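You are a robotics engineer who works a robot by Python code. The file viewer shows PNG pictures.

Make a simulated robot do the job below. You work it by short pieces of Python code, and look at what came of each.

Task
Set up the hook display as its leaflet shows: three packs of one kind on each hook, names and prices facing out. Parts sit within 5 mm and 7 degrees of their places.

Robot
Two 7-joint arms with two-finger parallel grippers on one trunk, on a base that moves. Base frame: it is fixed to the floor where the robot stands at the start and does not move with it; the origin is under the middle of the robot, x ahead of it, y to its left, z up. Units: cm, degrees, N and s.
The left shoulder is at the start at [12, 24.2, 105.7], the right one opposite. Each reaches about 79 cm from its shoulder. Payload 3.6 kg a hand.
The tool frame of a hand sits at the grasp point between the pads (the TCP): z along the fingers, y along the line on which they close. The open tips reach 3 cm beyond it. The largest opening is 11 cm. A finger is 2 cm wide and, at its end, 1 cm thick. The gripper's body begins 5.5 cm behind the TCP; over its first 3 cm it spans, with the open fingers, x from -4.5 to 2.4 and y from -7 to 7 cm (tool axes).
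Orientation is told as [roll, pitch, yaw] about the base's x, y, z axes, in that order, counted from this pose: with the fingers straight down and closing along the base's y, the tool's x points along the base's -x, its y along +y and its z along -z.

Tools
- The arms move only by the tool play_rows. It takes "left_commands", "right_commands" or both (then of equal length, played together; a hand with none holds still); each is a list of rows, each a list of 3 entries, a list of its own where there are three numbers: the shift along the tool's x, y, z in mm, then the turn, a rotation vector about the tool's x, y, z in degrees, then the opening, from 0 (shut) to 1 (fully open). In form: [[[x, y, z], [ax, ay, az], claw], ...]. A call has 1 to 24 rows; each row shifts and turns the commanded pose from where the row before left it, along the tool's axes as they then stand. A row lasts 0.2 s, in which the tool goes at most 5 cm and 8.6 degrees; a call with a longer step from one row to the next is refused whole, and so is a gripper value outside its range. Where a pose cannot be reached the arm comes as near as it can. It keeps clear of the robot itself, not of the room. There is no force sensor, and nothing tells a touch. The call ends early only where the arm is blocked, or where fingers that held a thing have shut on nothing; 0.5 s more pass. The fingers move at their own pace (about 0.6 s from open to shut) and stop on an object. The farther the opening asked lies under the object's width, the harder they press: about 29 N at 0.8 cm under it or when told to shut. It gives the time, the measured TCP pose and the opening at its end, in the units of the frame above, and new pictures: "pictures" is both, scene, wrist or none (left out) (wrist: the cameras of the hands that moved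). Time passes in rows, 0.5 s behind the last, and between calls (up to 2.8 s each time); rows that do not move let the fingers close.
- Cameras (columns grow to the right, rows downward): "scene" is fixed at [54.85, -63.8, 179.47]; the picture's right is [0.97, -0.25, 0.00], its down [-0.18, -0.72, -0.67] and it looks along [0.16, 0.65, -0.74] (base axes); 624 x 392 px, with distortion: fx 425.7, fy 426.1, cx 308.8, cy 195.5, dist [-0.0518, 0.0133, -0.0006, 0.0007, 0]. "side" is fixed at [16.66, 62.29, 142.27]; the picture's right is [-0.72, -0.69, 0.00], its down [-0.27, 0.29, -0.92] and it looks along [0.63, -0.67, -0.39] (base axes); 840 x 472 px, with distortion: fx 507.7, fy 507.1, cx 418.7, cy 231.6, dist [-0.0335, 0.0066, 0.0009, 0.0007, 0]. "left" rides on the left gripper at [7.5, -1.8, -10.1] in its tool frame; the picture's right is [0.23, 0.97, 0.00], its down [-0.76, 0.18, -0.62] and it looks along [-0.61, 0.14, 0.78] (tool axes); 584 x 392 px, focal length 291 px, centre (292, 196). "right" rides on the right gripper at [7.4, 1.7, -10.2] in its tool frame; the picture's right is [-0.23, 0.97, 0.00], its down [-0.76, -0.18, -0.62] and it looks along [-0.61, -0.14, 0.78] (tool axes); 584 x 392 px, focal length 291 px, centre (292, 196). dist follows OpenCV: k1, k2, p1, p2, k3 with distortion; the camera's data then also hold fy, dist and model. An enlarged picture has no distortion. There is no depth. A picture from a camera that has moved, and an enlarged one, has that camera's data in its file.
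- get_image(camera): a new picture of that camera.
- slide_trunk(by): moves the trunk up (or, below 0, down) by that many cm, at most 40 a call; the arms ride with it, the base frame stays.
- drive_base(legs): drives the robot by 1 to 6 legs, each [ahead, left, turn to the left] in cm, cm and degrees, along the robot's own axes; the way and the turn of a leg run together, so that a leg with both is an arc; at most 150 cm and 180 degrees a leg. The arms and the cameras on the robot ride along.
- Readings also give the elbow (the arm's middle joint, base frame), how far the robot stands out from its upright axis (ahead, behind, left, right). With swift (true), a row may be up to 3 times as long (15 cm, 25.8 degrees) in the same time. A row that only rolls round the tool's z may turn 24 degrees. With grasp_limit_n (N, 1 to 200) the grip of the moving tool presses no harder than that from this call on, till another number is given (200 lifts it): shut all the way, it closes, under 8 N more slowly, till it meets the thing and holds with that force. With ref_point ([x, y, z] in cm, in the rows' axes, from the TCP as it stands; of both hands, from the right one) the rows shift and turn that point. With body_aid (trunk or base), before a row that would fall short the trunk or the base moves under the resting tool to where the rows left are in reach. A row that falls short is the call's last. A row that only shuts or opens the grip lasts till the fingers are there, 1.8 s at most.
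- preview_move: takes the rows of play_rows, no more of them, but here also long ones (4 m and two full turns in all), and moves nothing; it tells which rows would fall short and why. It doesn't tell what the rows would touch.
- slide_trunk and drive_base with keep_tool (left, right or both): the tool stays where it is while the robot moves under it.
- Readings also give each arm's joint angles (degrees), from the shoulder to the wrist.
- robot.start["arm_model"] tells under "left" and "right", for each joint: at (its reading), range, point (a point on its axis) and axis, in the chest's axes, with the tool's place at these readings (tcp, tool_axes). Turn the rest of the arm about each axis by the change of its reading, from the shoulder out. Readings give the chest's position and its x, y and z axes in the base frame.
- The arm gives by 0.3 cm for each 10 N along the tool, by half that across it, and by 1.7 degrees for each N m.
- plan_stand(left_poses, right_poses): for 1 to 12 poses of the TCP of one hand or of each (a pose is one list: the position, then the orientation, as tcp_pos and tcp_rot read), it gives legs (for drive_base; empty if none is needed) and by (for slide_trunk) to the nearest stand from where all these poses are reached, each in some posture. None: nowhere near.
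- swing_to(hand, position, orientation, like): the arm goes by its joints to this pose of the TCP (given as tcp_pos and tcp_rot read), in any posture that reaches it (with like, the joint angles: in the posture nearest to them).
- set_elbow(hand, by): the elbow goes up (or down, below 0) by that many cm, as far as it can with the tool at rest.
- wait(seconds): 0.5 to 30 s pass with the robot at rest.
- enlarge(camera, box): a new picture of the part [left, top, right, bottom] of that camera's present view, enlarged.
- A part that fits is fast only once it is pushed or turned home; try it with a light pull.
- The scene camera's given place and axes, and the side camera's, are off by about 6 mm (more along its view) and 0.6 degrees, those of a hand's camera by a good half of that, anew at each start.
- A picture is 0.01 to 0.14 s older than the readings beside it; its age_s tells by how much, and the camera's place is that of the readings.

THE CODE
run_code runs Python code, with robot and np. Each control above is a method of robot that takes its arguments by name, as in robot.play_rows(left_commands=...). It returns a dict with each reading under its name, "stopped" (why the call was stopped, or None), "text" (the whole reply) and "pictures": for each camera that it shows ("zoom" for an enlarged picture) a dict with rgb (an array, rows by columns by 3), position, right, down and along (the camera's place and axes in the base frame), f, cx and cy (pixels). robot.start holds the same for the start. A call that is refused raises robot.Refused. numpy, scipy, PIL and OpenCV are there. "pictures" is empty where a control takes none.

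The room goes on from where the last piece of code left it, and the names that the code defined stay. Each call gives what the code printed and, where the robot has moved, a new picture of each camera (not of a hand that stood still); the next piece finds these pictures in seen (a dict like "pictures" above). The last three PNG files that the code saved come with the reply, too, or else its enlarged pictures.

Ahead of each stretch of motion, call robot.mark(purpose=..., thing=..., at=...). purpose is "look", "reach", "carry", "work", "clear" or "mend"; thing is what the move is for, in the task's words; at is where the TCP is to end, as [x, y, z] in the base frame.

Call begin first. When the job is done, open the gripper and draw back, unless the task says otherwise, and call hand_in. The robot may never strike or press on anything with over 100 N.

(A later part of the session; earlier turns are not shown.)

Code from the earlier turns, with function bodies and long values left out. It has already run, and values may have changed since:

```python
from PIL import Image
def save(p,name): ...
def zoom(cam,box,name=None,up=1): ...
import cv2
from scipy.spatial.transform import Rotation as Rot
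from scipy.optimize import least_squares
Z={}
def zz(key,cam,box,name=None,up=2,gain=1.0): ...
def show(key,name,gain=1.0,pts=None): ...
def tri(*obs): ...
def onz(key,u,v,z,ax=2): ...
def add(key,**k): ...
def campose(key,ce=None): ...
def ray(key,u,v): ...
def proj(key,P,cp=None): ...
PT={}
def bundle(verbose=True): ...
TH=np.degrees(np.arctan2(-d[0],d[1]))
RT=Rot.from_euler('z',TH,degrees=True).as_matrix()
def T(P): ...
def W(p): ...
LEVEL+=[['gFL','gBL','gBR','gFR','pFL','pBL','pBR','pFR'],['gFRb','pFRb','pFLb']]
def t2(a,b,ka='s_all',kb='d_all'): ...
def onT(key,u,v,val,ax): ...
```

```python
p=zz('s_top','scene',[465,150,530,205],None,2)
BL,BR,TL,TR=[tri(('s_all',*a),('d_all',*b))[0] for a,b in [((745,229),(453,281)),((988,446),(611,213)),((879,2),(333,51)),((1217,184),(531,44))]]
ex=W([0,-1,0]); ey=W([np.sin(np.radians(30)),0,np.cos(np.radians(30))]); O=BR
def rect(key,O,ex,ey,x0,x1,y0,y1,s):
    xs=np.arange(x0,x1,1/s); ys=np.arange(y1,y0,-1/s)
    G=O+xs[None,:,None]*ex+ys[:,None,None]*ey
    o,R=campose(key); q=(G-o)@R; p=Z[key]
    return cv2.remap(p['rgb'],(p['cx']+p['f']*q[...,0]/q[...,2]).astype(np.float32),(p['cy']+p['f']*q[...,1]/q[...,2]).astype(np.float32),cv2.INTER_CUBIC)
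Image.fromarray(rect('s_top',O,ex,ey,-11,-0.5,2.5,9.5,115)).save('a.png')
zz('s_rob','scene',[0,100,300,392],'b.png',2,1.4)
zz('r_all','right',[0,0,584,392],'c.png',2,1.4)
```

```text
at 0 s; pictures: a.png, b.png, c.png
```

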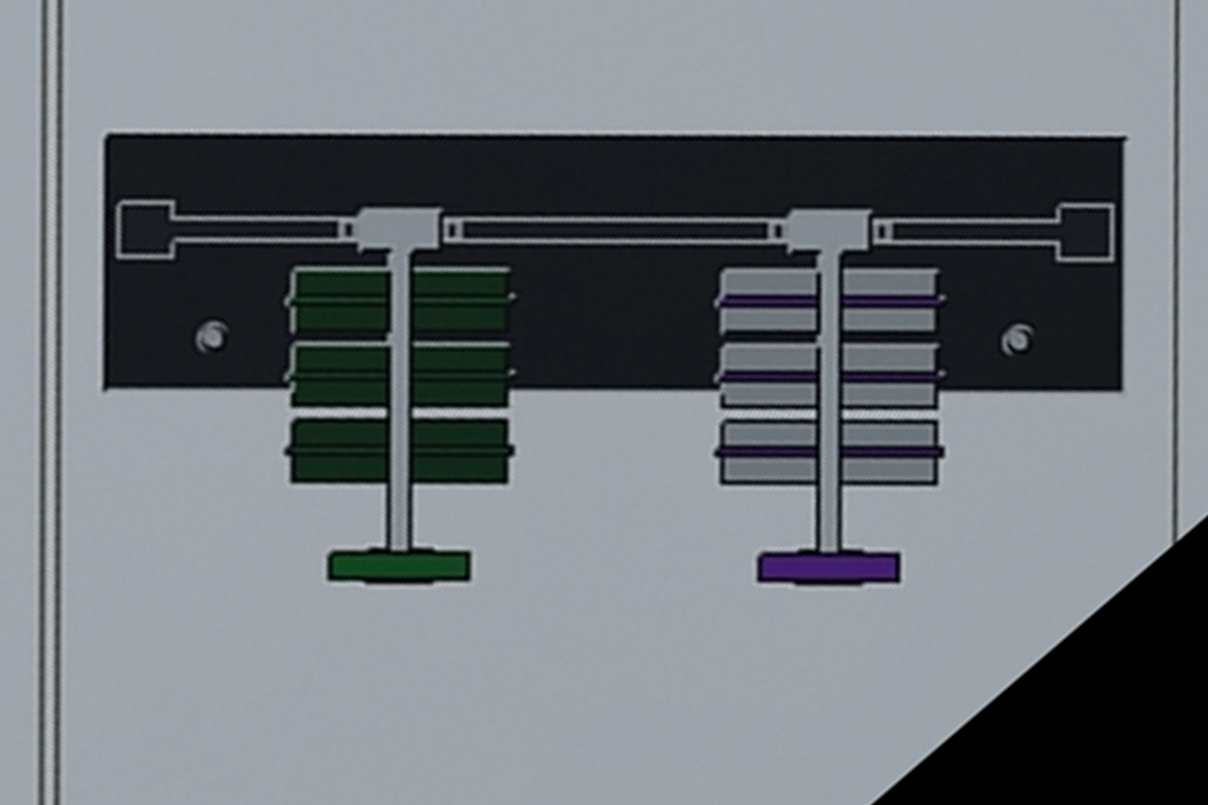

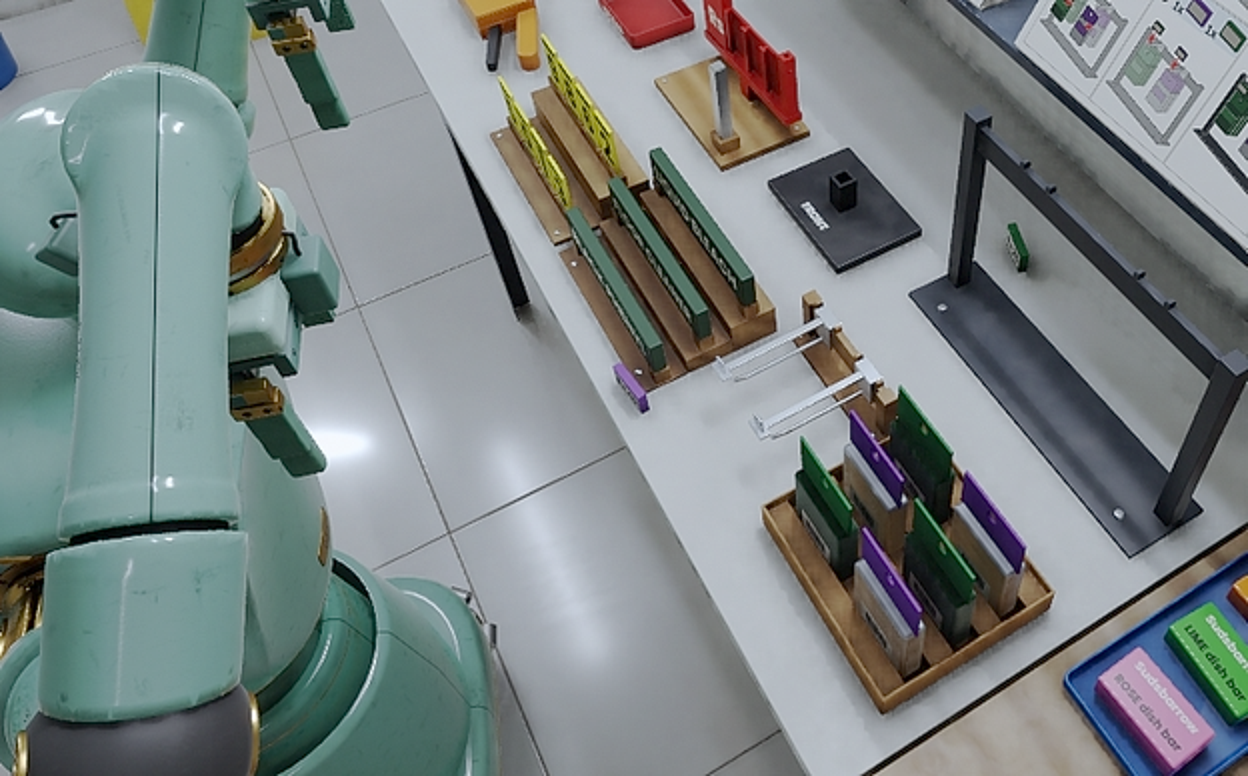

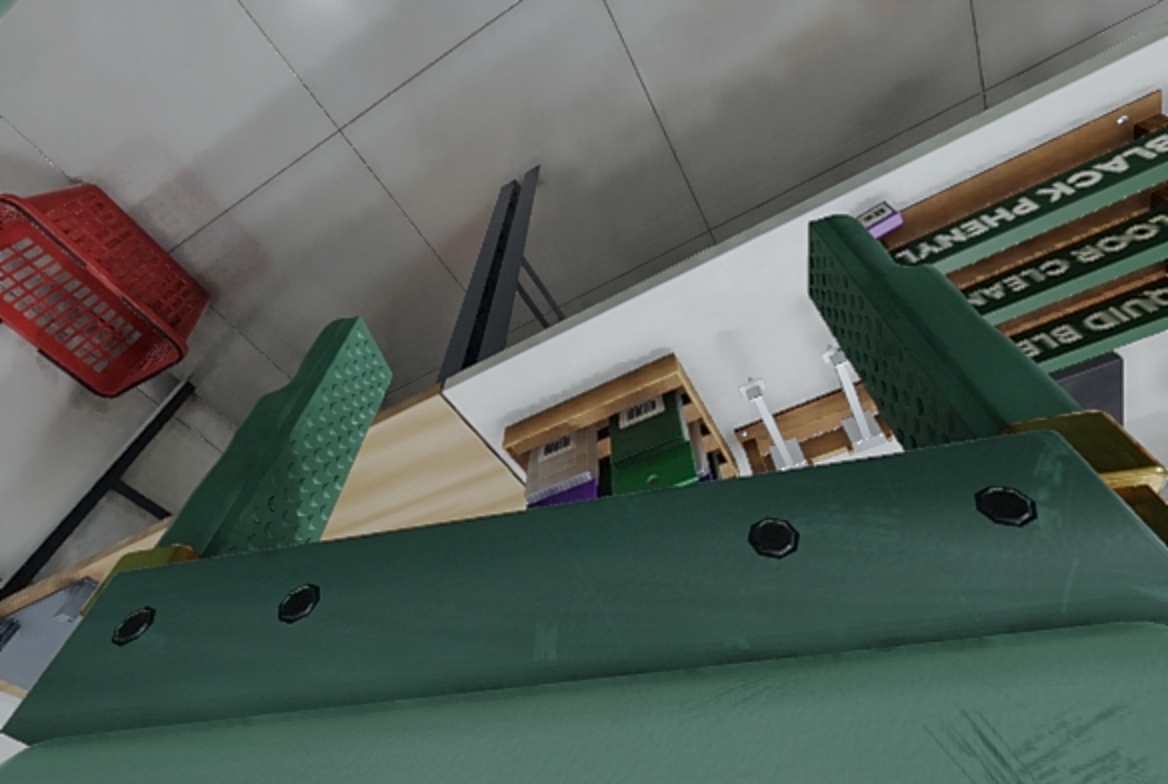

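```python
AM=robot.start['arm_model']
R0=np.diag([-1.,1,-1])
def rpy2R(r): return Rot.from_euler('xyz',r,degrees=True).as_matrix()@R0
def R2rpy(R): return Rot.from_matrix(R@R0).as_euler('xyz',degrees=True)
def rotm(a,t):
    c,s=np.cos(t),np.sin(t);K=np.array([[0,-a[2],a[1]],[a[2],0,-a[0]],[-a[1],a[0],0]]);return np.eye(3)+s*K+(1-c)*K@K
MM={h:dict(at=np.array(m['at']),pt=np.array(m['point']),ax=np.array(m['axis'])/np.linalg.norm(m['axis'],axis=1)[:,None],tcp=np.array(m['tcp']),R=Rot.from_matrix(np.array(m['tool_axes']).T).as_matrix(),rg=np.array(m['range'])) for h,m in AM.items()}
def fk(h,q,ch):
    m=MM[h]; R=ch[1].copy(); t=ch[0].copy(); pts=[];axs=[]
    for i in range(7):
        pts.append(R@m['pt'][i]+t); axs.append(R@m['ax'][i])
        Ri=rotm(m['ax'][i],np.radians(q[i]-m['at'][i]))
        t=t+R@(m['pt'][i]-Ri@m['pt'][i]); R=R@Ri
    return R@m['tcp']+t,R@m['R'],np.array(pts),np.array(axs)
def chest(r): return (np.array(r['chest position']),Rot.from_matrix(np.array(r['chest axes']).T).as_matrix())
S=robot.start
for h in ['left','right']:
    p,R,pts,axs=fk(h,S[h+'_joint angles'],chest(S)); print(p,R2rpy(R)); print(pts); print(axs)
print('leg',onT('r_all',535,168,0,2),onT('r_all',508,183,0,2),'base front',onz('s_rob',495,680,15),onz('s_rob',495,680,22))
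for z in (50,60,70,80): print('knee',onz('s_rob',330,540,z))
def RTt(rpy): return RT@rpy2R(rpy)
def pose(pT,RTb): return [float(x) for x in list(W(pT))+list(R2rpy(RT@RTb))]
def E(*seq):
    R=R0.copy()
    for a,d in seq: R=Rot.from_euler(a,d,degrees=True).as_matrix()@R
    return R
for X in (85,90,95,100,105):
    r=robot.plan_stand(left_poses=[pose([X,-14.4,86],E())]); print(X,r['text'])
```

```text
[ 33.38   9.91 128.26] [-0.07  0.05  0.16]
[[ 12.    17.35 105.74]
 [ 12.    24.16 105.74]
 [ 15.88  27.77 113.46]
 [ 25.47  33.5  132.44]
 [ 28.77  26.94 138.73]
 [ 33.39   9.93 147.26]
 [ 33.39   9.93 141.76]]
[[ 0.   -1.    0.  ]
 [-0.89  0.    0.45]
 [-0.41 -0.39 -0.82]
 [ 0.89  0.01 -0.45]
 [-0.24  0.87 -0.44]
 [ 0.12  0.86  0.5 ]
 [ 0.    0.    1.  ]]
[ 31.   -15.71 122.64] [-0.01  0.09  0.04]
[[ 12.   -17.38 105.74]
 [ 12.01 -24.19 105.75]
 [ 16.47 -29.82 111.73]
 [ 27.48 -40.68 127.43]
 [ 29.63 -33.46 133.49]
 [ 31.03 -15.71 141.64]
 [ 31.02 -15.71 136.14]]
[[ 0.   -1.    0.  ]
 [ 0.8   0.   -0.6 ]
 [ 0.48 -0.6   0.64]
 [-0.86 -0.16  0.49]
 [ 0.07  0.91  0.42]
 [-0.32  0.81 -0.5 ]
 [-0.   -0.   -1.  ]]
leg [ 48.65 -50.2    0.  ] [ 48.42 -57.27   0.  ] base front [18.97  7.71 15.  ] [20.48  4.66 22.  ]
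knee [ 6.94 15.94 50.  ]
knee [10.6   9.76 60.  ]
knee [14.26  3.58 70.  ]
knee [17.92 -2.6  80.  ]
85 legs: [[22.5, -15.0, 0.0]]
by: -10.0
90 legs: [[30.0, -15.0, 0.0]]
by: 0.0
95 legs: [[30.0, -15.0, 0.0], [0.0, 0.0, -15.0]]
by: 0.0
100 legs: [[37.5, -7.5, 0.0], [0.0, 0.0, -30.0]]
by: 10.0
105 legs: [[37.5, -7.5, 0.0], [0.0, 0.0, -30.0]]
by: 10.0
at 0 s; pictures: scene, side
```

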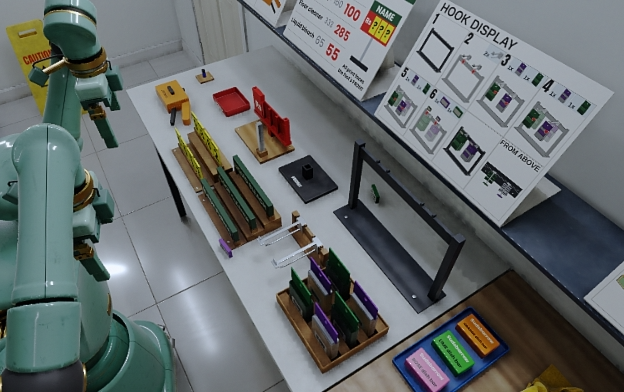

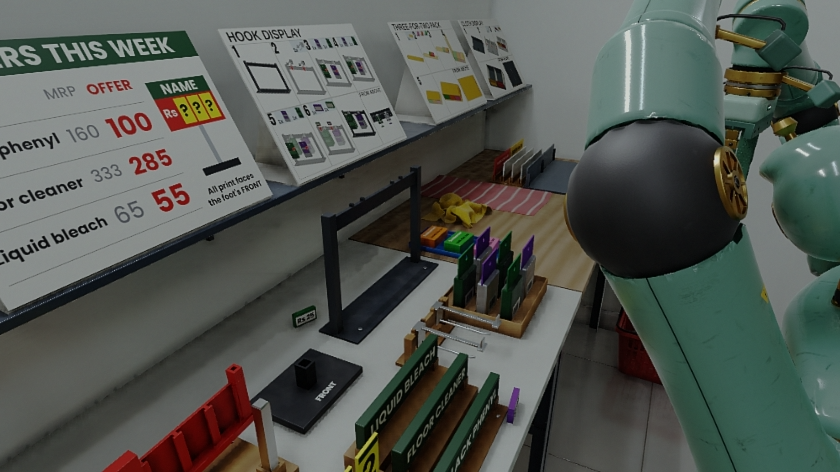

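```python
zz('s_lh','scene',[20,35,170,155],'a.png',2,1.4)
zz('d_lh','side',[680,0,840,170],'b.png',1.5,1.6)
zz('s_rh','scene',[0,165,170,285],'c.png',2,1.4)
for uv in [(330,540),(322,490),(328,590),(310,640)]: print(onz('s_rob',*uv,0,1))
```

```text
[16.38  0.   75.8 ]
[18.74  0.   84.97]
[12.84  0.   65.92]
[ 7.4   0.   55.68]
at 0 s; pictures: a.png, b.png, c.png
```

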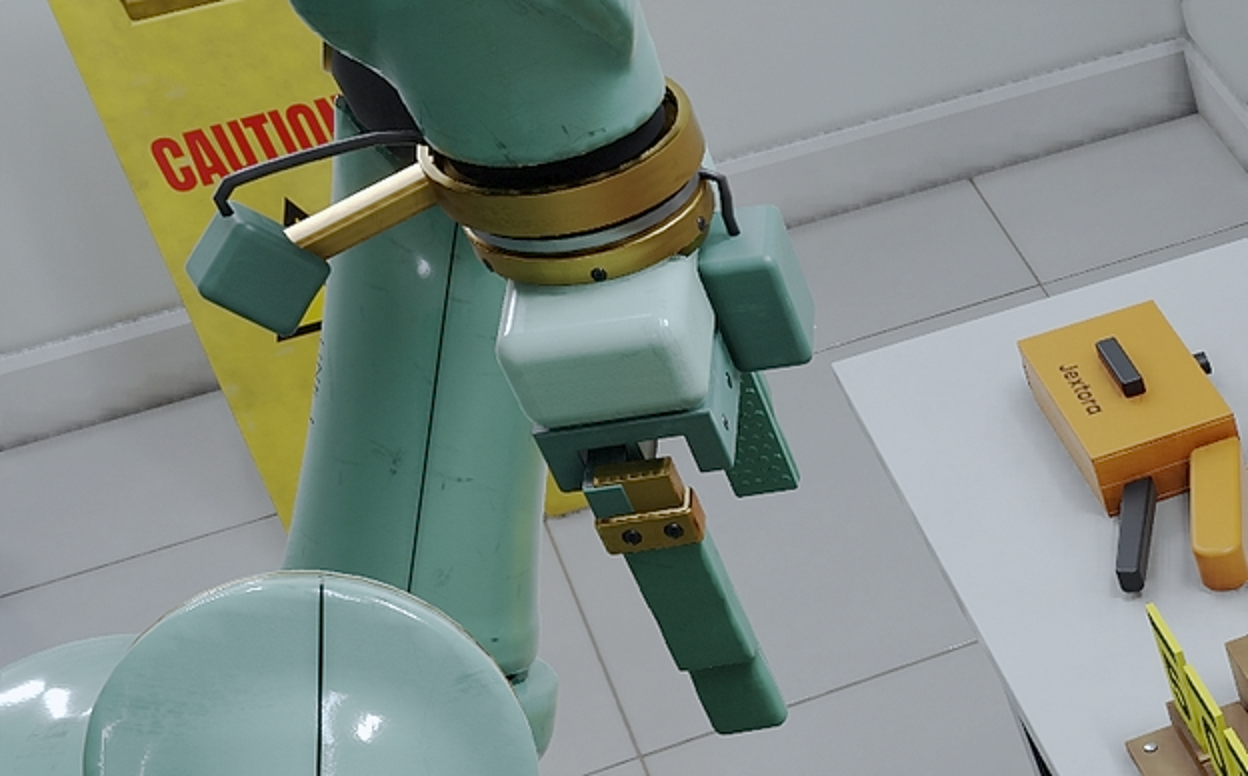

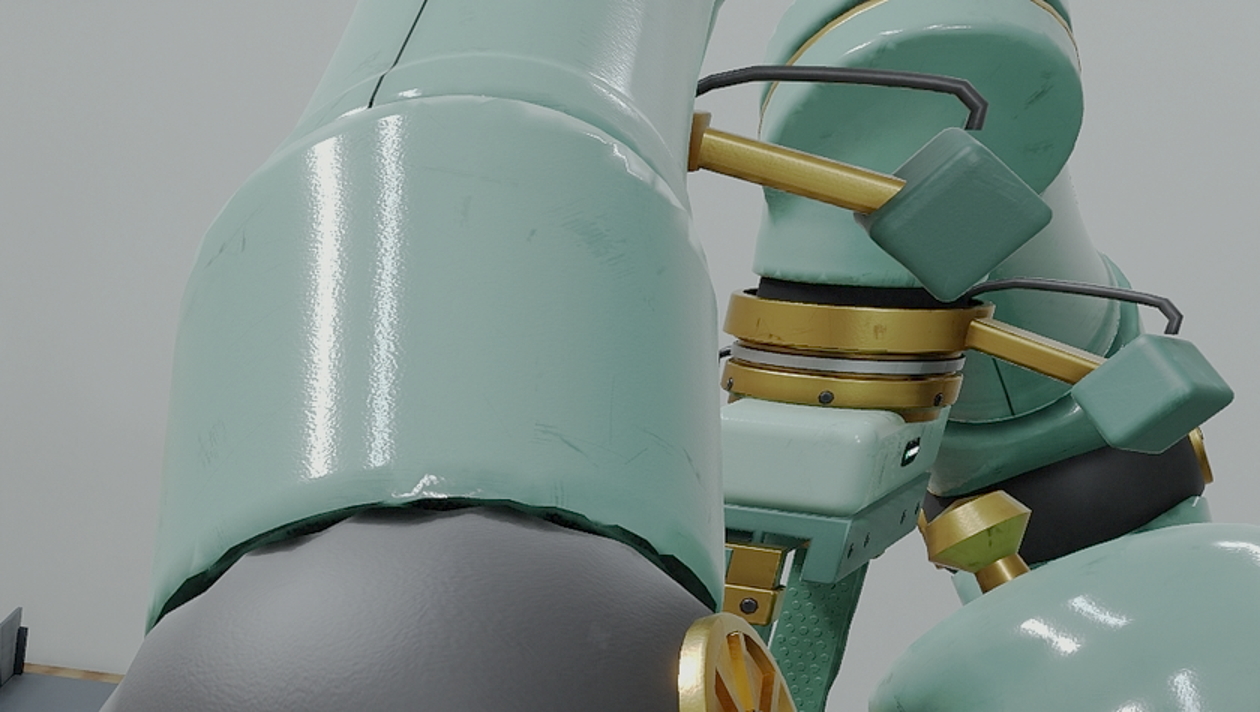

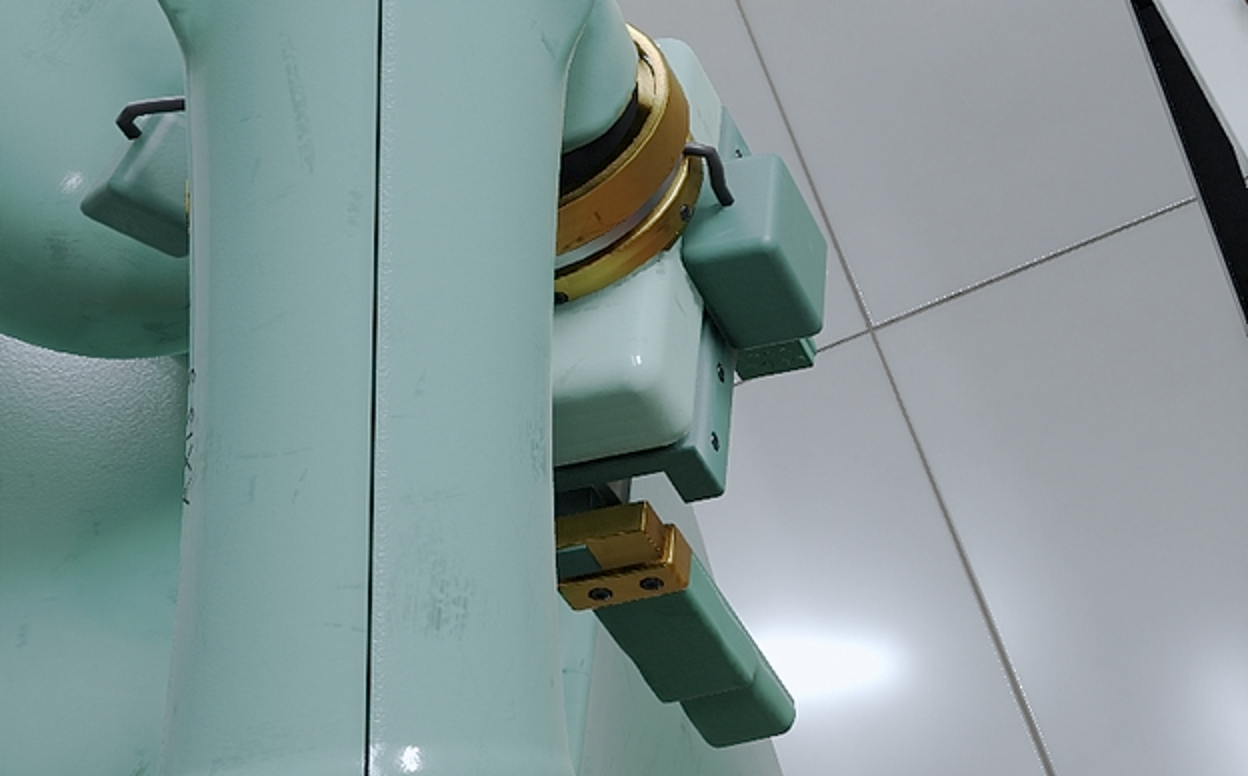

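```python
LAST=dict(robot.start)
def tcp(h,r=None):
    r=r or LAST; return np.array(r[h+'_tcp_pos']),rpy2R(r[h+'_tcp_rot'])
def onTool(key,u,v,h,val,ax,r=None):
    o,d=ray(key,u,v); p,R=tcp(h,r); o=R.T@(o-p); d=R.T@d; return o+d*(val-o[ax])/d[ax]
zz('r_f','right',[390,95,570,240],'a.png',2,2.0)
zz('r_f2','right',[50,150,220,295],'b.png',2,2.0)
zz('l_all','left',[0,0,584,392],'c.png',2,1.8)
print([onTool('s_lh',*uv,'left',-6.5,1) for uv in [(716,733),(786,722),(680,668),(752,660),(610,553),(703,541)]])
print([onTool('s_lh',*uv,'left',5.5,1) for uv in [(737,497),(799,488)]])
print([onTool('s_rh',*uv,'right',-6.5,1) for uv in [(713,747),(793,728),(663,701),(752,686)]])
print([onTool('s_rh',*uv,'right',5.5,1) for uv in [(815,365)]])
print([onTool('s_lh',*uv,'left',-3.3,1) for uv in [(186,275),(232,201),(329,265),(290,337)]])
print([onTool('s_lh',*uv,'left',-1.5,1) for uv in [(775,260),(812,362)]])
```

```text
[array([ 1.09, -6.5 ,  2.88]), array([-0.92, -6.5 ,  2.9 ]), array([ 1.22, -6.5 ,  0.3 ]), array([-0.76, -6.5 ,  0.42]), array([ 1.59, -6.5 , -3.99]), array([-0.87, -6.5 , -3.93])]
[array([1.05, 5.5 , 2.97]), array([-0.91,  5.5 ,  2.98])]
[array([ 1.01, -6.5 ,  2.91]), array([-0.94, -6.5 ,  2.82]), array([ 1.33, -6.5 ,  0.55]), array([-0.69, -6.5 ,  0.7 ])]
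[array([-0.93,  5.5 ,  2.84])]
[array([  9.31,  -3.3 , -12.16]), array([  7.35,  -3.3 , -14.01]), array([  5.94,  -3.3 , -11.92]), array([  7.74,  -3.3 , -10.01])]
[array([-4.39, -1.5 , -9.33]), array([-4.33, -1.5 , -5.97])]
at 0 s; pictures: a.png, b.png, c.png
```

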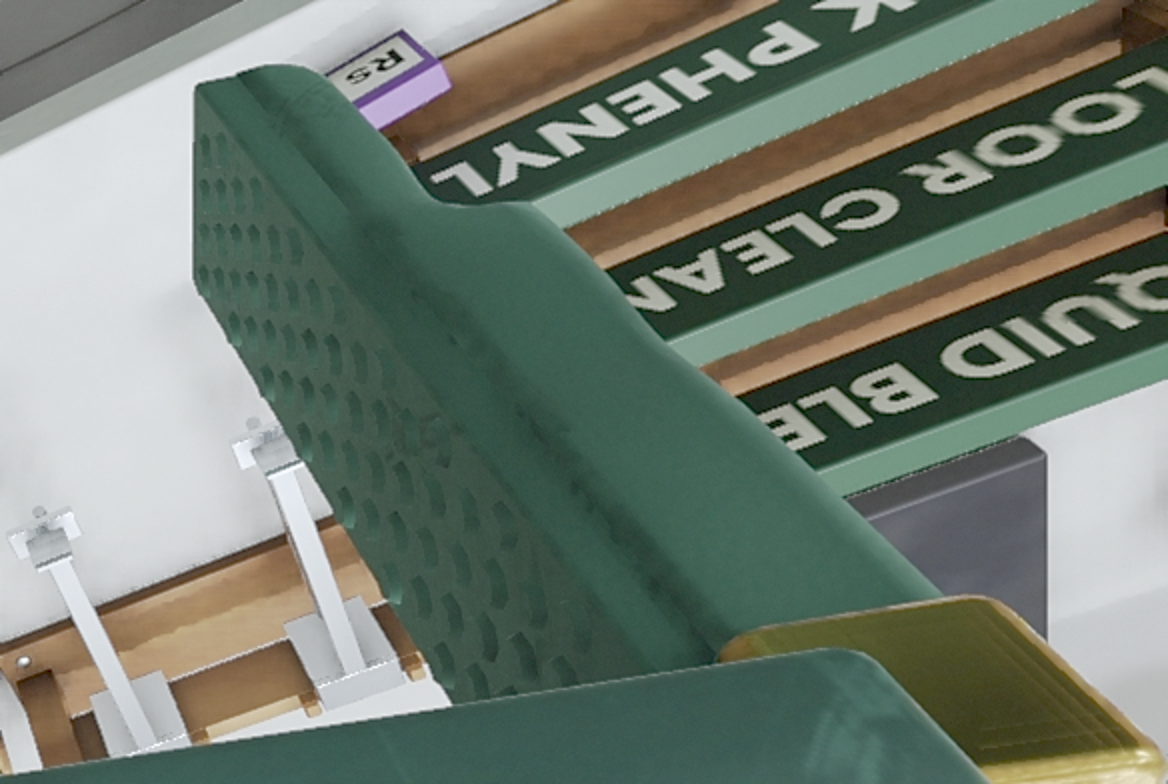

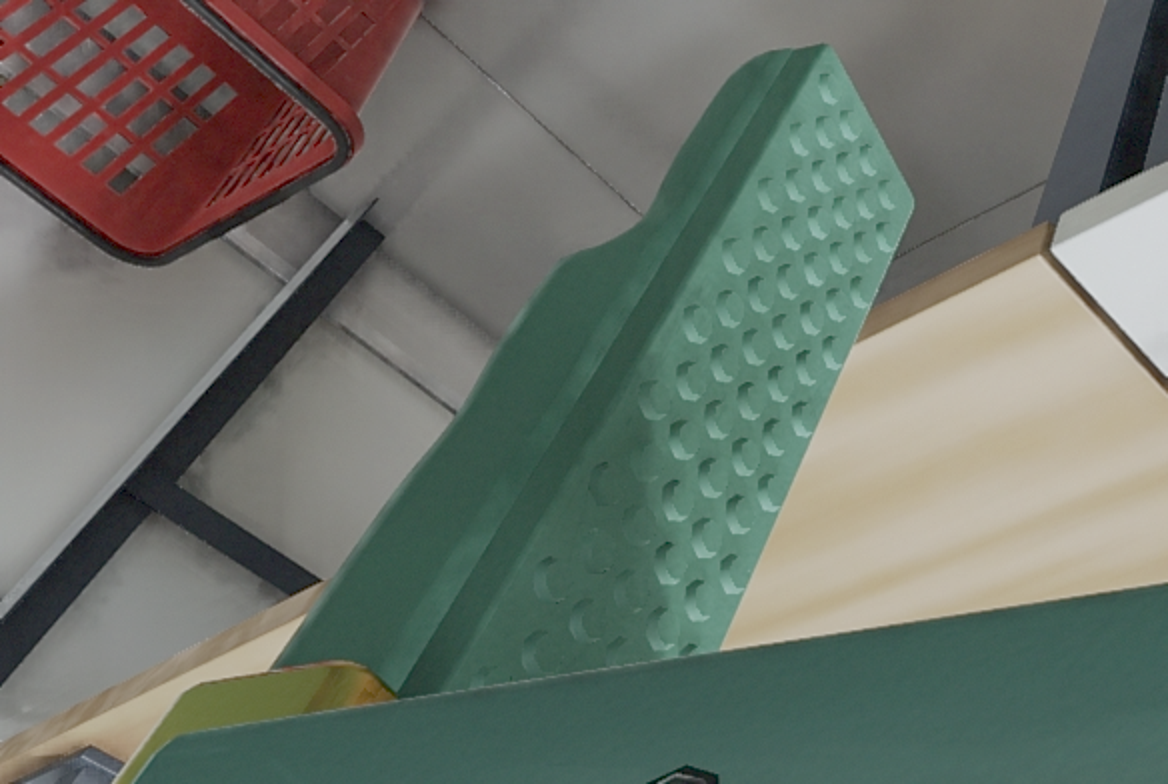

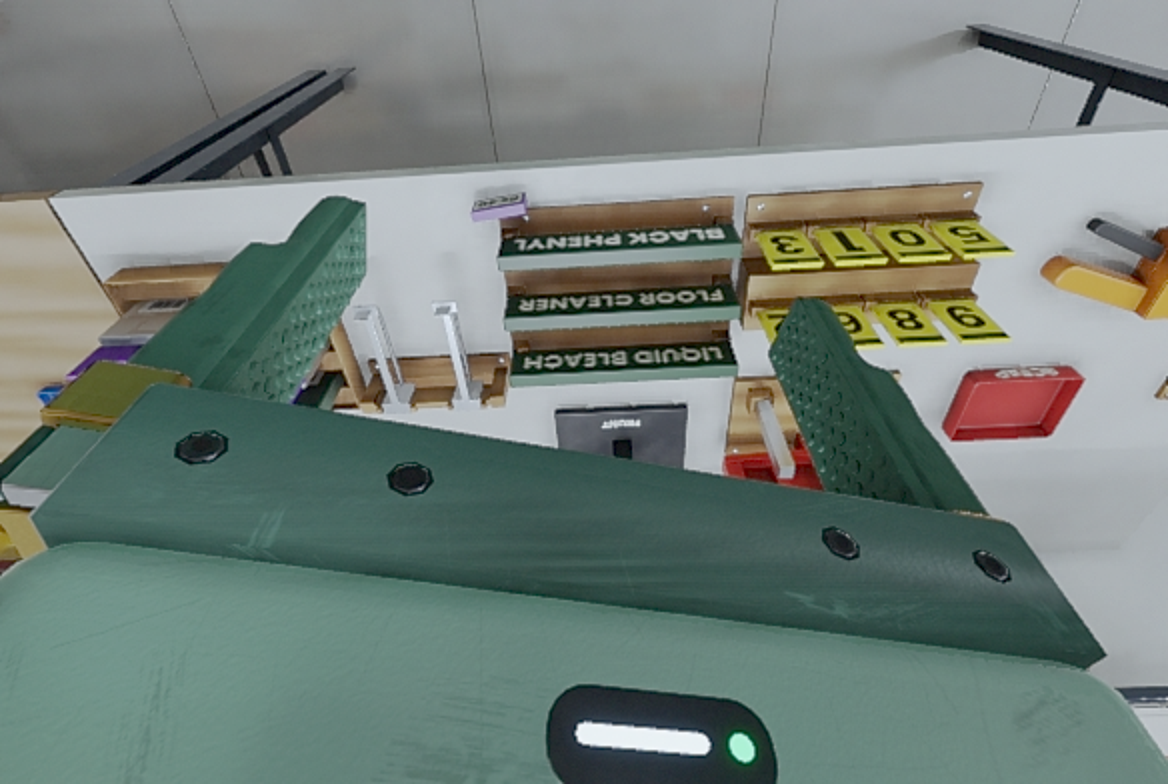

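```python
for uv in [(196,87),(194,278),(320,72),(440,203),(528,204),(660,340),(945,597),(640,670)]: print(uv,onTool('r_f',*uv,'right',1.0,0),onTool('r_f',*uv,'right',5.5,1))
for uv in [(827,44),(915,205),(750,58),(645,218),(565,258),(455,415),(273,665),(440,690)]: print(uv,onTool('r_f2',*uv,'right',1.0,0),onTool('r_f2',*uv,'right',-5.5,1))
for uv in [(365,203),(366,271)]: print(onTool('l_all',*uv,'left',-5.5,1))
for uv in [(795,299),(768,353)]: print(onTool('l_all',*uv,'left',5.5,1))
```

```text
(196, 87) [1.   5.62 3.21] [1.19 5.5  2.82]
(194, 278) [1.   4.72 0.21] [-0.65  5.5   2.83]
(320, 72) [1.   6.57 3.01] [2.4  5.5  0.17]
(440, 203) [1.   6.55 0.57] [ 2.37  5.5  -1.7 ]
(528, 204) [1.   7.04 0.33] [ 2.83  5.5  -2.62]
(660, 340) [ 1.    6.99 -1.5 ] [ 2.79  5.5  -3.87]
(945, 597) [ 1.    7.07 -3.96] [ 2.86  5.5  -5.69]
(640, 670) [ 1.    5.59 -4.12] [ 1.16  5.5  -4.27]
(827, 44) [ 1.   -5.68  3.21] [ 1.15 -5.5   2.89]
(915, 205) [ 1.  -3.9  0.1] [-0.79 -5.5   2.91]
(750, 58) [ 1.   -6.5   3.25] [ 1.77 -5.5   1.66]
(645, 218) [ 1.   -6.51  0.69] [ 1.77 -5.5  -0.6 ]
(565, 258) [ 1.   -7.07  0.31] [ 2.13 -5.5  -1.5 ]
(455, 415) [ 1.   -7.08 -1.53] [ 2.13 -5.5  -3.02]
(273, 665) [ 1.   -7.15 -3.74] [ 2.17 -5.5  -4.87]
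(440, 690) [ 1.   -5.74 -4.15] [ 1.2  -5.5  -4.34]
[ 1.14 -5.5   3.07]
[-0.72 -5.5   3.13]
[1.15 5.5  2.91]
[-0.57  5.5   2.83]
at 0 s; pictures: none, as the robot has not moved
```

```python
CH0=chest(robot.start)
def chestT(X,Y,hd):
    Rz=Rot.from_euler('z',hd,degrees=True).as_matrix(); return (np.array([X,Y,0])+Rz@CH0[0],Rz@CH0[1])
def ik(h,q,ch,p,R,it=60,elb=None,wq=0.0):
    q=np.array(q,float); rg=MM[h]['rg']
    def f(x):
        P,Rr,pts,_=fk(h,x,ch)
        r=[P-p,np.degrees(Rot.from_matrix(Rr@R.T).as_rotvec())*0.5,(x-q)*0.004]
        m=np.minimum(x-rg[:,0],rg[:,1]-x); r.append(np.maximum(0,15-m)*0.008)
        if elb is not None: r.append([(pts[3][2]-elb)*0.01])
        return np.concatenate(r)
    s=least_squares(f,np.clip(q,rg[:,0]+.01,rg[:,1]-.01),bounds=(rg[:,0],rg[:,1]),max_nfev=it)
    return s.x,np.linalg.norm(s.fun[:6])
def sim(h,q,ch,wps,n=8,elb=None):
    for p1,R1 in wps:
        p0,Ra,_,_=fk(h,q,ch); rv=Rot.from_matrix(R1@Ra.T).as_rotvec(); em=0
        for t in np.linspace(0,1,n+1)[1:]:
            q,e=ik(h,q,ch,p0+(np.array(p1)-p0)*t,Rot.from_rotvec(rv*t).as_matrix()@Ra,elb=elb); em=max(em,e)
        print(np.array(p1),np.round(q),'err %.2f'%em,'elbow',np.round(fk(h,q,ch)[2][3]))
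    return q
ch=chestT(23,-19,0)
Ht=E(('y',-20)); print(Ht[:,2])
for sg in (1,-1):
    print(sg)
    q=sim('right',S['right_joint angles'],ch,[([64,-15.2,90.3],Ht),([64,-15.2,100],Ht),([82,-23.8,112],Ht),([64,-23.2,90.3],Ht),([82,-39.8,112],Ht),
     ([66,-37,110],E(('z',sg*90))),([57.2,-34.7,103],E(('z',sg*180))),([57.2,-34.7,97],E(('z',sg*180))),([57.2,-34.7,112],E(('z',sg*180))),([64,-30,112],E(('z',sg*90))),([71.3,-23.8,107],E()),([84.4,-23.8,106],E())])
```

```text
[ 0.34  0.   -0.94]
1
[ 64.  -15.2  90.3] [ 118.    4.  -95.  118. -134.  108. -101.] err 0.00 elbow [ 66. -43. 112.]
[ 64.  -15.2 100. ] [ 129.    6.  -85.  113. -124.  115. -110.] err 0.00 elbow [ 64. -43. 118.]
[ 82.  -23.8 112. ] [ 138.   14.  -92.   76. -117.  115. -156.] err 0.00 elbow [ 61. -48. 122.]
[ 64.  -23.2  90.3] [ 117.   20.  -94.  131. -136.  110. -104.] err 0.00 elbow [ 65. -51. 111.]
[ 82.  -39.8 112. ] [ 143.   37.  -99.   88. -113.  112. -167.] err 0.00 elbow [ 57. -60. 121.]
[ 66 -37 110] [ 170.   31. -121.  144.  -90.   65. -172.] err 19.44 elbow [ 49. -57. 130.]
[ 57.2 -34.7 103. ] [ 106.   35.  -49.  134. -164. -164.    2.] err 18.85 elbow [ 62. -59. 108.]
[ 57.2 -34.7  97. ] [  99.   35.  -47.  141. -164. -164.    7.] err 4.54 elbow [ 62. -59. 104.]
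[ 57.2 -34.7 112. ] [ 126.   36.  -56.  121. -159. -159.  -10.] err 0.00 elbow [ 60. -60. 116.]
[ 64 -30 112] [ 126.   27.  -63.  106. -164. -164.   76.] err 1.03 elbow [ 62. -55. 117.]
[ 71.3 -23.8 107. ] [ 130.   14.  -78.   81. -164. -164.  152.] err 7.68 elbow [ 63. -48. 119.]
[ 84.4 -23.8 106. ] [ 148.   -8. -147.   47. -164. -107.   64.] err 5.40 elbow [ 60. -37. 124.]
-1
[ 64.  -15.2  90.3] [ 118.    4.  -95.  118. -134.  108. -101.] err 0.00 elbow [ 66. -43. 112.]
[ 64.  -15.2 100. ] [ 129.    6.  -85.  113. -124.  115. -110.] err 0.00 elbow [ 64. -43. 118.]
[ 82.  -23.8 112. ] [ 138.   14.  -92.   76. -117.  115. -156.] err 0.00 elbow [ 61. -48. 122.]
[ 64.  -23.2  90.3] [ 117.   20.  -94.  131. -136.  110. -104.] err 0.00 elbow [ 65. -51. 111.]
[ 82.  -39.8 112. ] [ 143.   37.  -99.   88. -113.  112. -167.] err 0.00 elbow [ 57. -60. 121.]
[ 66 -37 110] [ 139.   43.  -84.  110. -108.  136.  -67.] err 0.00 elbow [ 56. -62. 119.]
[ 57.2 -34.7 103. ] [ 118.   41.  -63.  134. -110.  137.   48.] err 0.00 elbow [ 59. -62. 112.]
[ 57.2 -34.7  97. ] [ 109.   43.  -67.  140. -117.  131.   53.] err 0.00 elbow [ 60. -62. 108.]
[ 57.2 -34.7 112. ] [ 133.   39.  -64.  121. -106.  146.   37.] err 0.00 elbow [ 58. -61. 118.]
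[ 64 -30 112] [ 139.   31.  -79.  106. -105.  135.  -57.] err 0.00 elbow [ 59. -57. 121.]
[ 71.3 -23.8 107. ] [ 136.   19.  -90.   92. -103.  121. -146.] err 0.00 elbow [ 62. -51. 121.]
[ 84.4 -23.8 106. ] [ 138.    4. -113.   54.  -90.  114. -172.] err 0.42 elbow [ 62. -43. 121.]
at 0 s; pictures: none, as the robot has not moved
```

```python
from scipy.interpolate import PchipInterpolator
def tT(h,r=None):
    p,R=tcp(h,r); return T(p),RT.T@R
CMD={h:[*tT(h),11.0] for h in ('left','right')}
def path(h,wps,v=3.5,w=8.0,start=None,ease=(2,2),nmax=None):
    """wps: (pos in table frame, R in table frame, opening cm). Smooth path through them."""
    st=start or CMD[h]
    P=[np.array(st[0],float)]+[np.array(a[0],float) for a in wps]; Rs=[st[1]]+[a[1] for a in wps]; G=[st[2]]+[a[2] for a in wps]
    rv=[Rot.from_matrix(Rs[i+1]@Rs[i].T).as_rotvec() for i in range(len(wps))]
    L=[max(np.linalg.norm(P[i+1]-P[i])/v,np.degrees(np.linalg.norm(rv[i]))/w,1e-3) for i in range(len(wps))]
    k=np.r_[0,np.cumsum(L)]
    sp=PchipInterpolator(k,np.array(P))
    def at(s):
        i=min(np.searchsorted(k,s,side='right')-1,len(wps)-1); t=(s-k[i])/L[i]
        return sp(s),Rot.from_rotvec(rv[i]*t).as_matrix()@Rs[i],G[i]+(G[i+1]-G[i])*t
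    ss=np.linspace(0,k[-1],400); D=[at(s) for s in ss]
    c=np.r_[0,np.cumsum([max(np.linalg.norm(b[0]-a[0])/v,np.degrees(Rot.from_matrix(b[1]@a[1].T).magnitude())/w,1e-9) for a,b in zip(D,D[1:])])]
    n=1
    while True:
        i=np.arange(n); prof=np.minimum(1,np.minimum((i+1)/(ease[0]+1),(n-i)/(ease[1]+1)))
        if prof.sum()>=c[-1]: break
        n+=1
    return [at(np.interp(x,c,ss)) for x in np.cumsum(prof)/prof.sum()*c[-1]]
def torows(h,ps,start=None):
    p,R=(start or CMD[h])[:2]; rows=[]
    for p1,R1,g in ps:
        rows.append([[float(x) for x in R.T@(p1-p)*10],[float(x) for x in np.degrees(Rot.from_matrix(R.T@R1).as_rotvec())],float(np.clip(g/11,0,1))]); p,R=p1,R1
    return rows
def report(h):
    p,R=tT(h); print(h,'t',LAST['time'],'at',p,'err',p-CMD[h][0],'rot err',np.degrees(Rot.from_matrix(R@CMD[h][1].T).as_rotvec()),'w',LAST[h+'_width'],'q',LAST[h+'_joint angles'],'elbow',T(LAST[h+'_elbow']),'chest',T(LAST['chest position']))
def play(h,ps,**kw):
    rows=torows(h,ps); n=int(np.ceil(len(rows)/24)); ok=True
    for idx in np.array_split(np.arange(len(rows)),n):
        r=robot.play_rows(**{h+'_commands':[rows[i] for i in idx]},**kw); LAST.update(r); CMD[h]=list(ps[idx[-1]])
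        if r['stopped']: print('STOPPED',r['text']); ok=False; break
    report(h)
    if not ok: CMD[h][:2]=tT(h); raise RuntimeError('stopped')
    return r
def go(h,wps,v=3.5,w=8.0,ease=(2,2),**kw): return play(h,path(h,wps,v,w,ease=ease),**kw)
def prev(h,ps):
    r=robot.preview_move(**{h+'_commands':torows(h,[(np.array(a,float),b,c) for a,b,c in ps])}); print(r['text']); return r
def mark(purpose,thing,at): robot.mark(purpose=purpose,thing=thing,at=[round(float(x),1) for x in W(at)])
def tagpose(c):
    q={k:T(PT[c+k]) for k in ('FL','BL','BR','FR')}; ctr=sum(q.values())/4; d=q['FL']+q['BL']-q['FR']-q['BR']
    return ctr,np.degrees(np.arctan2(-d[0],d[1])),np.linalg.norm(d)/2
print(tagpose('p'),tagpose('g'))
pc,pyaw,_=tagpose('p'); Rp=E(('y',-40),('z',pyaw)); Pg=np.array([pc[0],pc[1],84.1])-1.9*Rp[:,2]
print(Pg)
ch0=(T(CH0[0]),RT.T@CH0[1])
pre=Pg-6*Rp[:,2]
q=sim('left',S['left_joint angles'],ch0,[(pre,Rp),(Pg,Rp),(Pg+[0,0,10],Rp)])
for pk,yw in [((33,48,100),0),((36,46,100),20),((30,45,98),0)]:
    q2=sim('left',q,ch0,[(T(pk),E(('y',-40),('z',yw-TH)))])
ch=chestT(22.5,-19,0)
sim('left',q2,ch,[((60,0,112),E(('y',-40))),((70,-39.8,114),E(('y',-40))),((73.2,-39.8,113.5),E(('y',-40))),((73.2,-39.8,110.5),E(('y',-40)))])
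ps=path('left',[(pre,Rp,7.5)]); print(len(ps)); prev('left',ps+[(Pg,Rp,7.5),(Pg+[0,0,10],Rp,7.5),(T((33,48,100)),E(('y',-40),('z',-TH)),7.5)]);
```

```text
(array([48.52, -9.04, 84.87]), np.float64(6.674742631870401), np.float64(5.132664311615714)) (array([ 95.23, -14.37,  84.88]), np.float64(-20.074838277884385), np.float64(5.142117248795426))
[47.31 -9.18 85.56]
[43.48 -9.63 90.15] [ 125.    5. -106.  124. -151.  124.  -82.] err 0.00 elbow [ 47.  11. 115.]
[47.31 -9.18 85.56] [ 124.    6. -116.  120. -150.  110.  -76.] err 0.00 elbow [ 48.  12. 114.]
[47.31 -9.18 95.56] [ 135.   10. -106.  121. -138.  114.  -86.] err 0.00 elbow [ 46.  14. 120.]
[ 45.44  36.45 100.  ] [  70.  143.  -58.  144.  -90.   37. -172.] err 5.87 elbow [  7.  45. 121.]
[ 47.73  33.67 100.  ] [ 137.  116.  -87.  144. -138.  112. -172.] err 4.68 elbow [ 18.  51. 100.]
[41.7  34.44 98.  ] [  69.  142.  -60.  144.  -90.   37. -172.] err 8.13 elbow [  8.  45. 121.]
[ 60   0 112] [  24.  137.   47.  142.  -83.   74. -124.] err 3.87 elbow [ 33.  25. 130.]
[ 70.  -39.8 114. ] [ -33.  147.   90.  124. -113.   75. -109.] err 25.92 elbow [ 55.  20. 124.]
[ 73.2 -39.8 113.5] [ -37.  147.   90.  122. -117.   75. -111.] err 26.10 elbow [ 57.  20. 122.]
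[ 73.2 -39.8 110.5] [ -41.  147.   90.  124. -121.   75. -110.] err 25.95 elbow [ 58.  20. 121.]
14
left hand would fall short: row 17 (row 17: joint 4 at its end (1 is at the shoulder); short by 34.1 cm and 17.0 degrees; another posture of the arm reaches the last pose; with body_aid the robot looks for a place from which the rows are in reach)
at 0 s; pictures: scene, side
```

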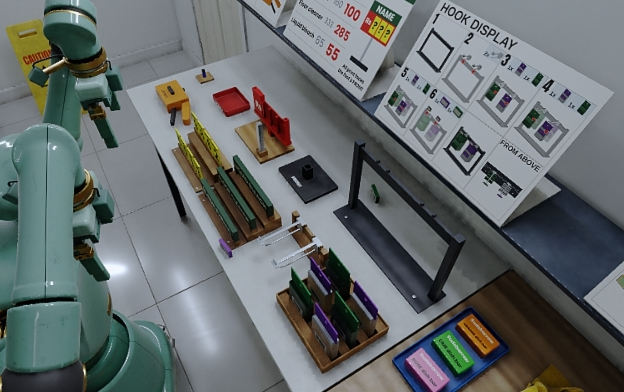

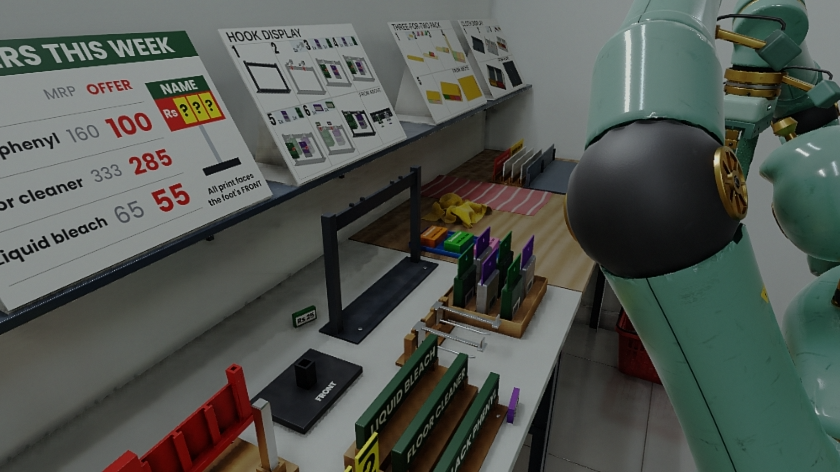

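```python
Rpark=E(('y',-40),('z',35-TH)); Ppark=T((46,55,104))
via=[(Pg+[0,0,9],Rp,0),(T((52,28,103)),E(('y',-40),('z',28-TH)),0),(Ppark,Rpark,0)]
q2=sim('left',q,ch0,[a[:2] for a in via])
sim('left',q2,ch,[((72,8,112),E(('y',-40),('z',20))),((70,-39.8,114),E(('y',-40))),((73.2,-39.8,113.5),E(('y',-40))),((73.2,-39.8,110.5),E(('y',-40)))])
r=prev('left',ps+[(Pg,Rp,7.5)]+via)
if 'short' not in r['text']:
    mark('reach','purple price tag',Pg)
    play('left',ps)
    zz('l_p1','left',[190,90,390,225],'a.png',2,1.4)
    zz('s_p1','scene',[155,195,259,280],'b.png',2,1.4)
    zz('d_p1','side',[480,330,650,443],'c.png',1.5,1.6)
```

```text
[47.31 -9.18 94.56] [ 134.   10. -107.  121. -139.  113.  -85.] err 0.00 elbow [ 46.  14. 120.]
[ 57.86  11.82 103.  ] [ 151.   53. -117.  128. -137.  107. -116.] err 0.00 elbow [ 40.  38. 119.]
[ 59.9  39.4 104. ] [ 150.   97. -104.  118. -152.  115. -169.] err 0.00 elbow [ 27.  50. 105.]
[ 72   8 112] [ 147.   56.  -93.  124. -138.  125. -141.] err 0.00 elbow [ 50.  29. 119.]
[ 70.  -39.8 114. ] [ 151.  -23.  -90.   63. -120.  108. -128.] err 1.29 elbow [ 54. -10. 125.]
[ 73.2 -39.8 113.5] [ 146.  -23.  -90.   60. -124.  107. -131.] err 1.62 elbow [ 56. -10. 123.]
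[ 73.2 -39.8 110.5] [ 142.  -23.  -90.   63. -128.  107. -128.] err 1.32 elbow [ 57. -10. 122.]
every row is in reach
left t 3.3 at [43.4  -9.69 90.27] err [-0.08 -0.06  0.12] rot err [-0.16  0.08 -0.06] w 7.5 q [127.4, 4.1, -107.8, 124.0, -146.3, 118.7, -77.9] elbow [ 46.18  10.62 116.19] chest [  9.59  -2.75 106.47]
at 3 s; pictures: scene, left, side, a.png, b.png, c.png
```

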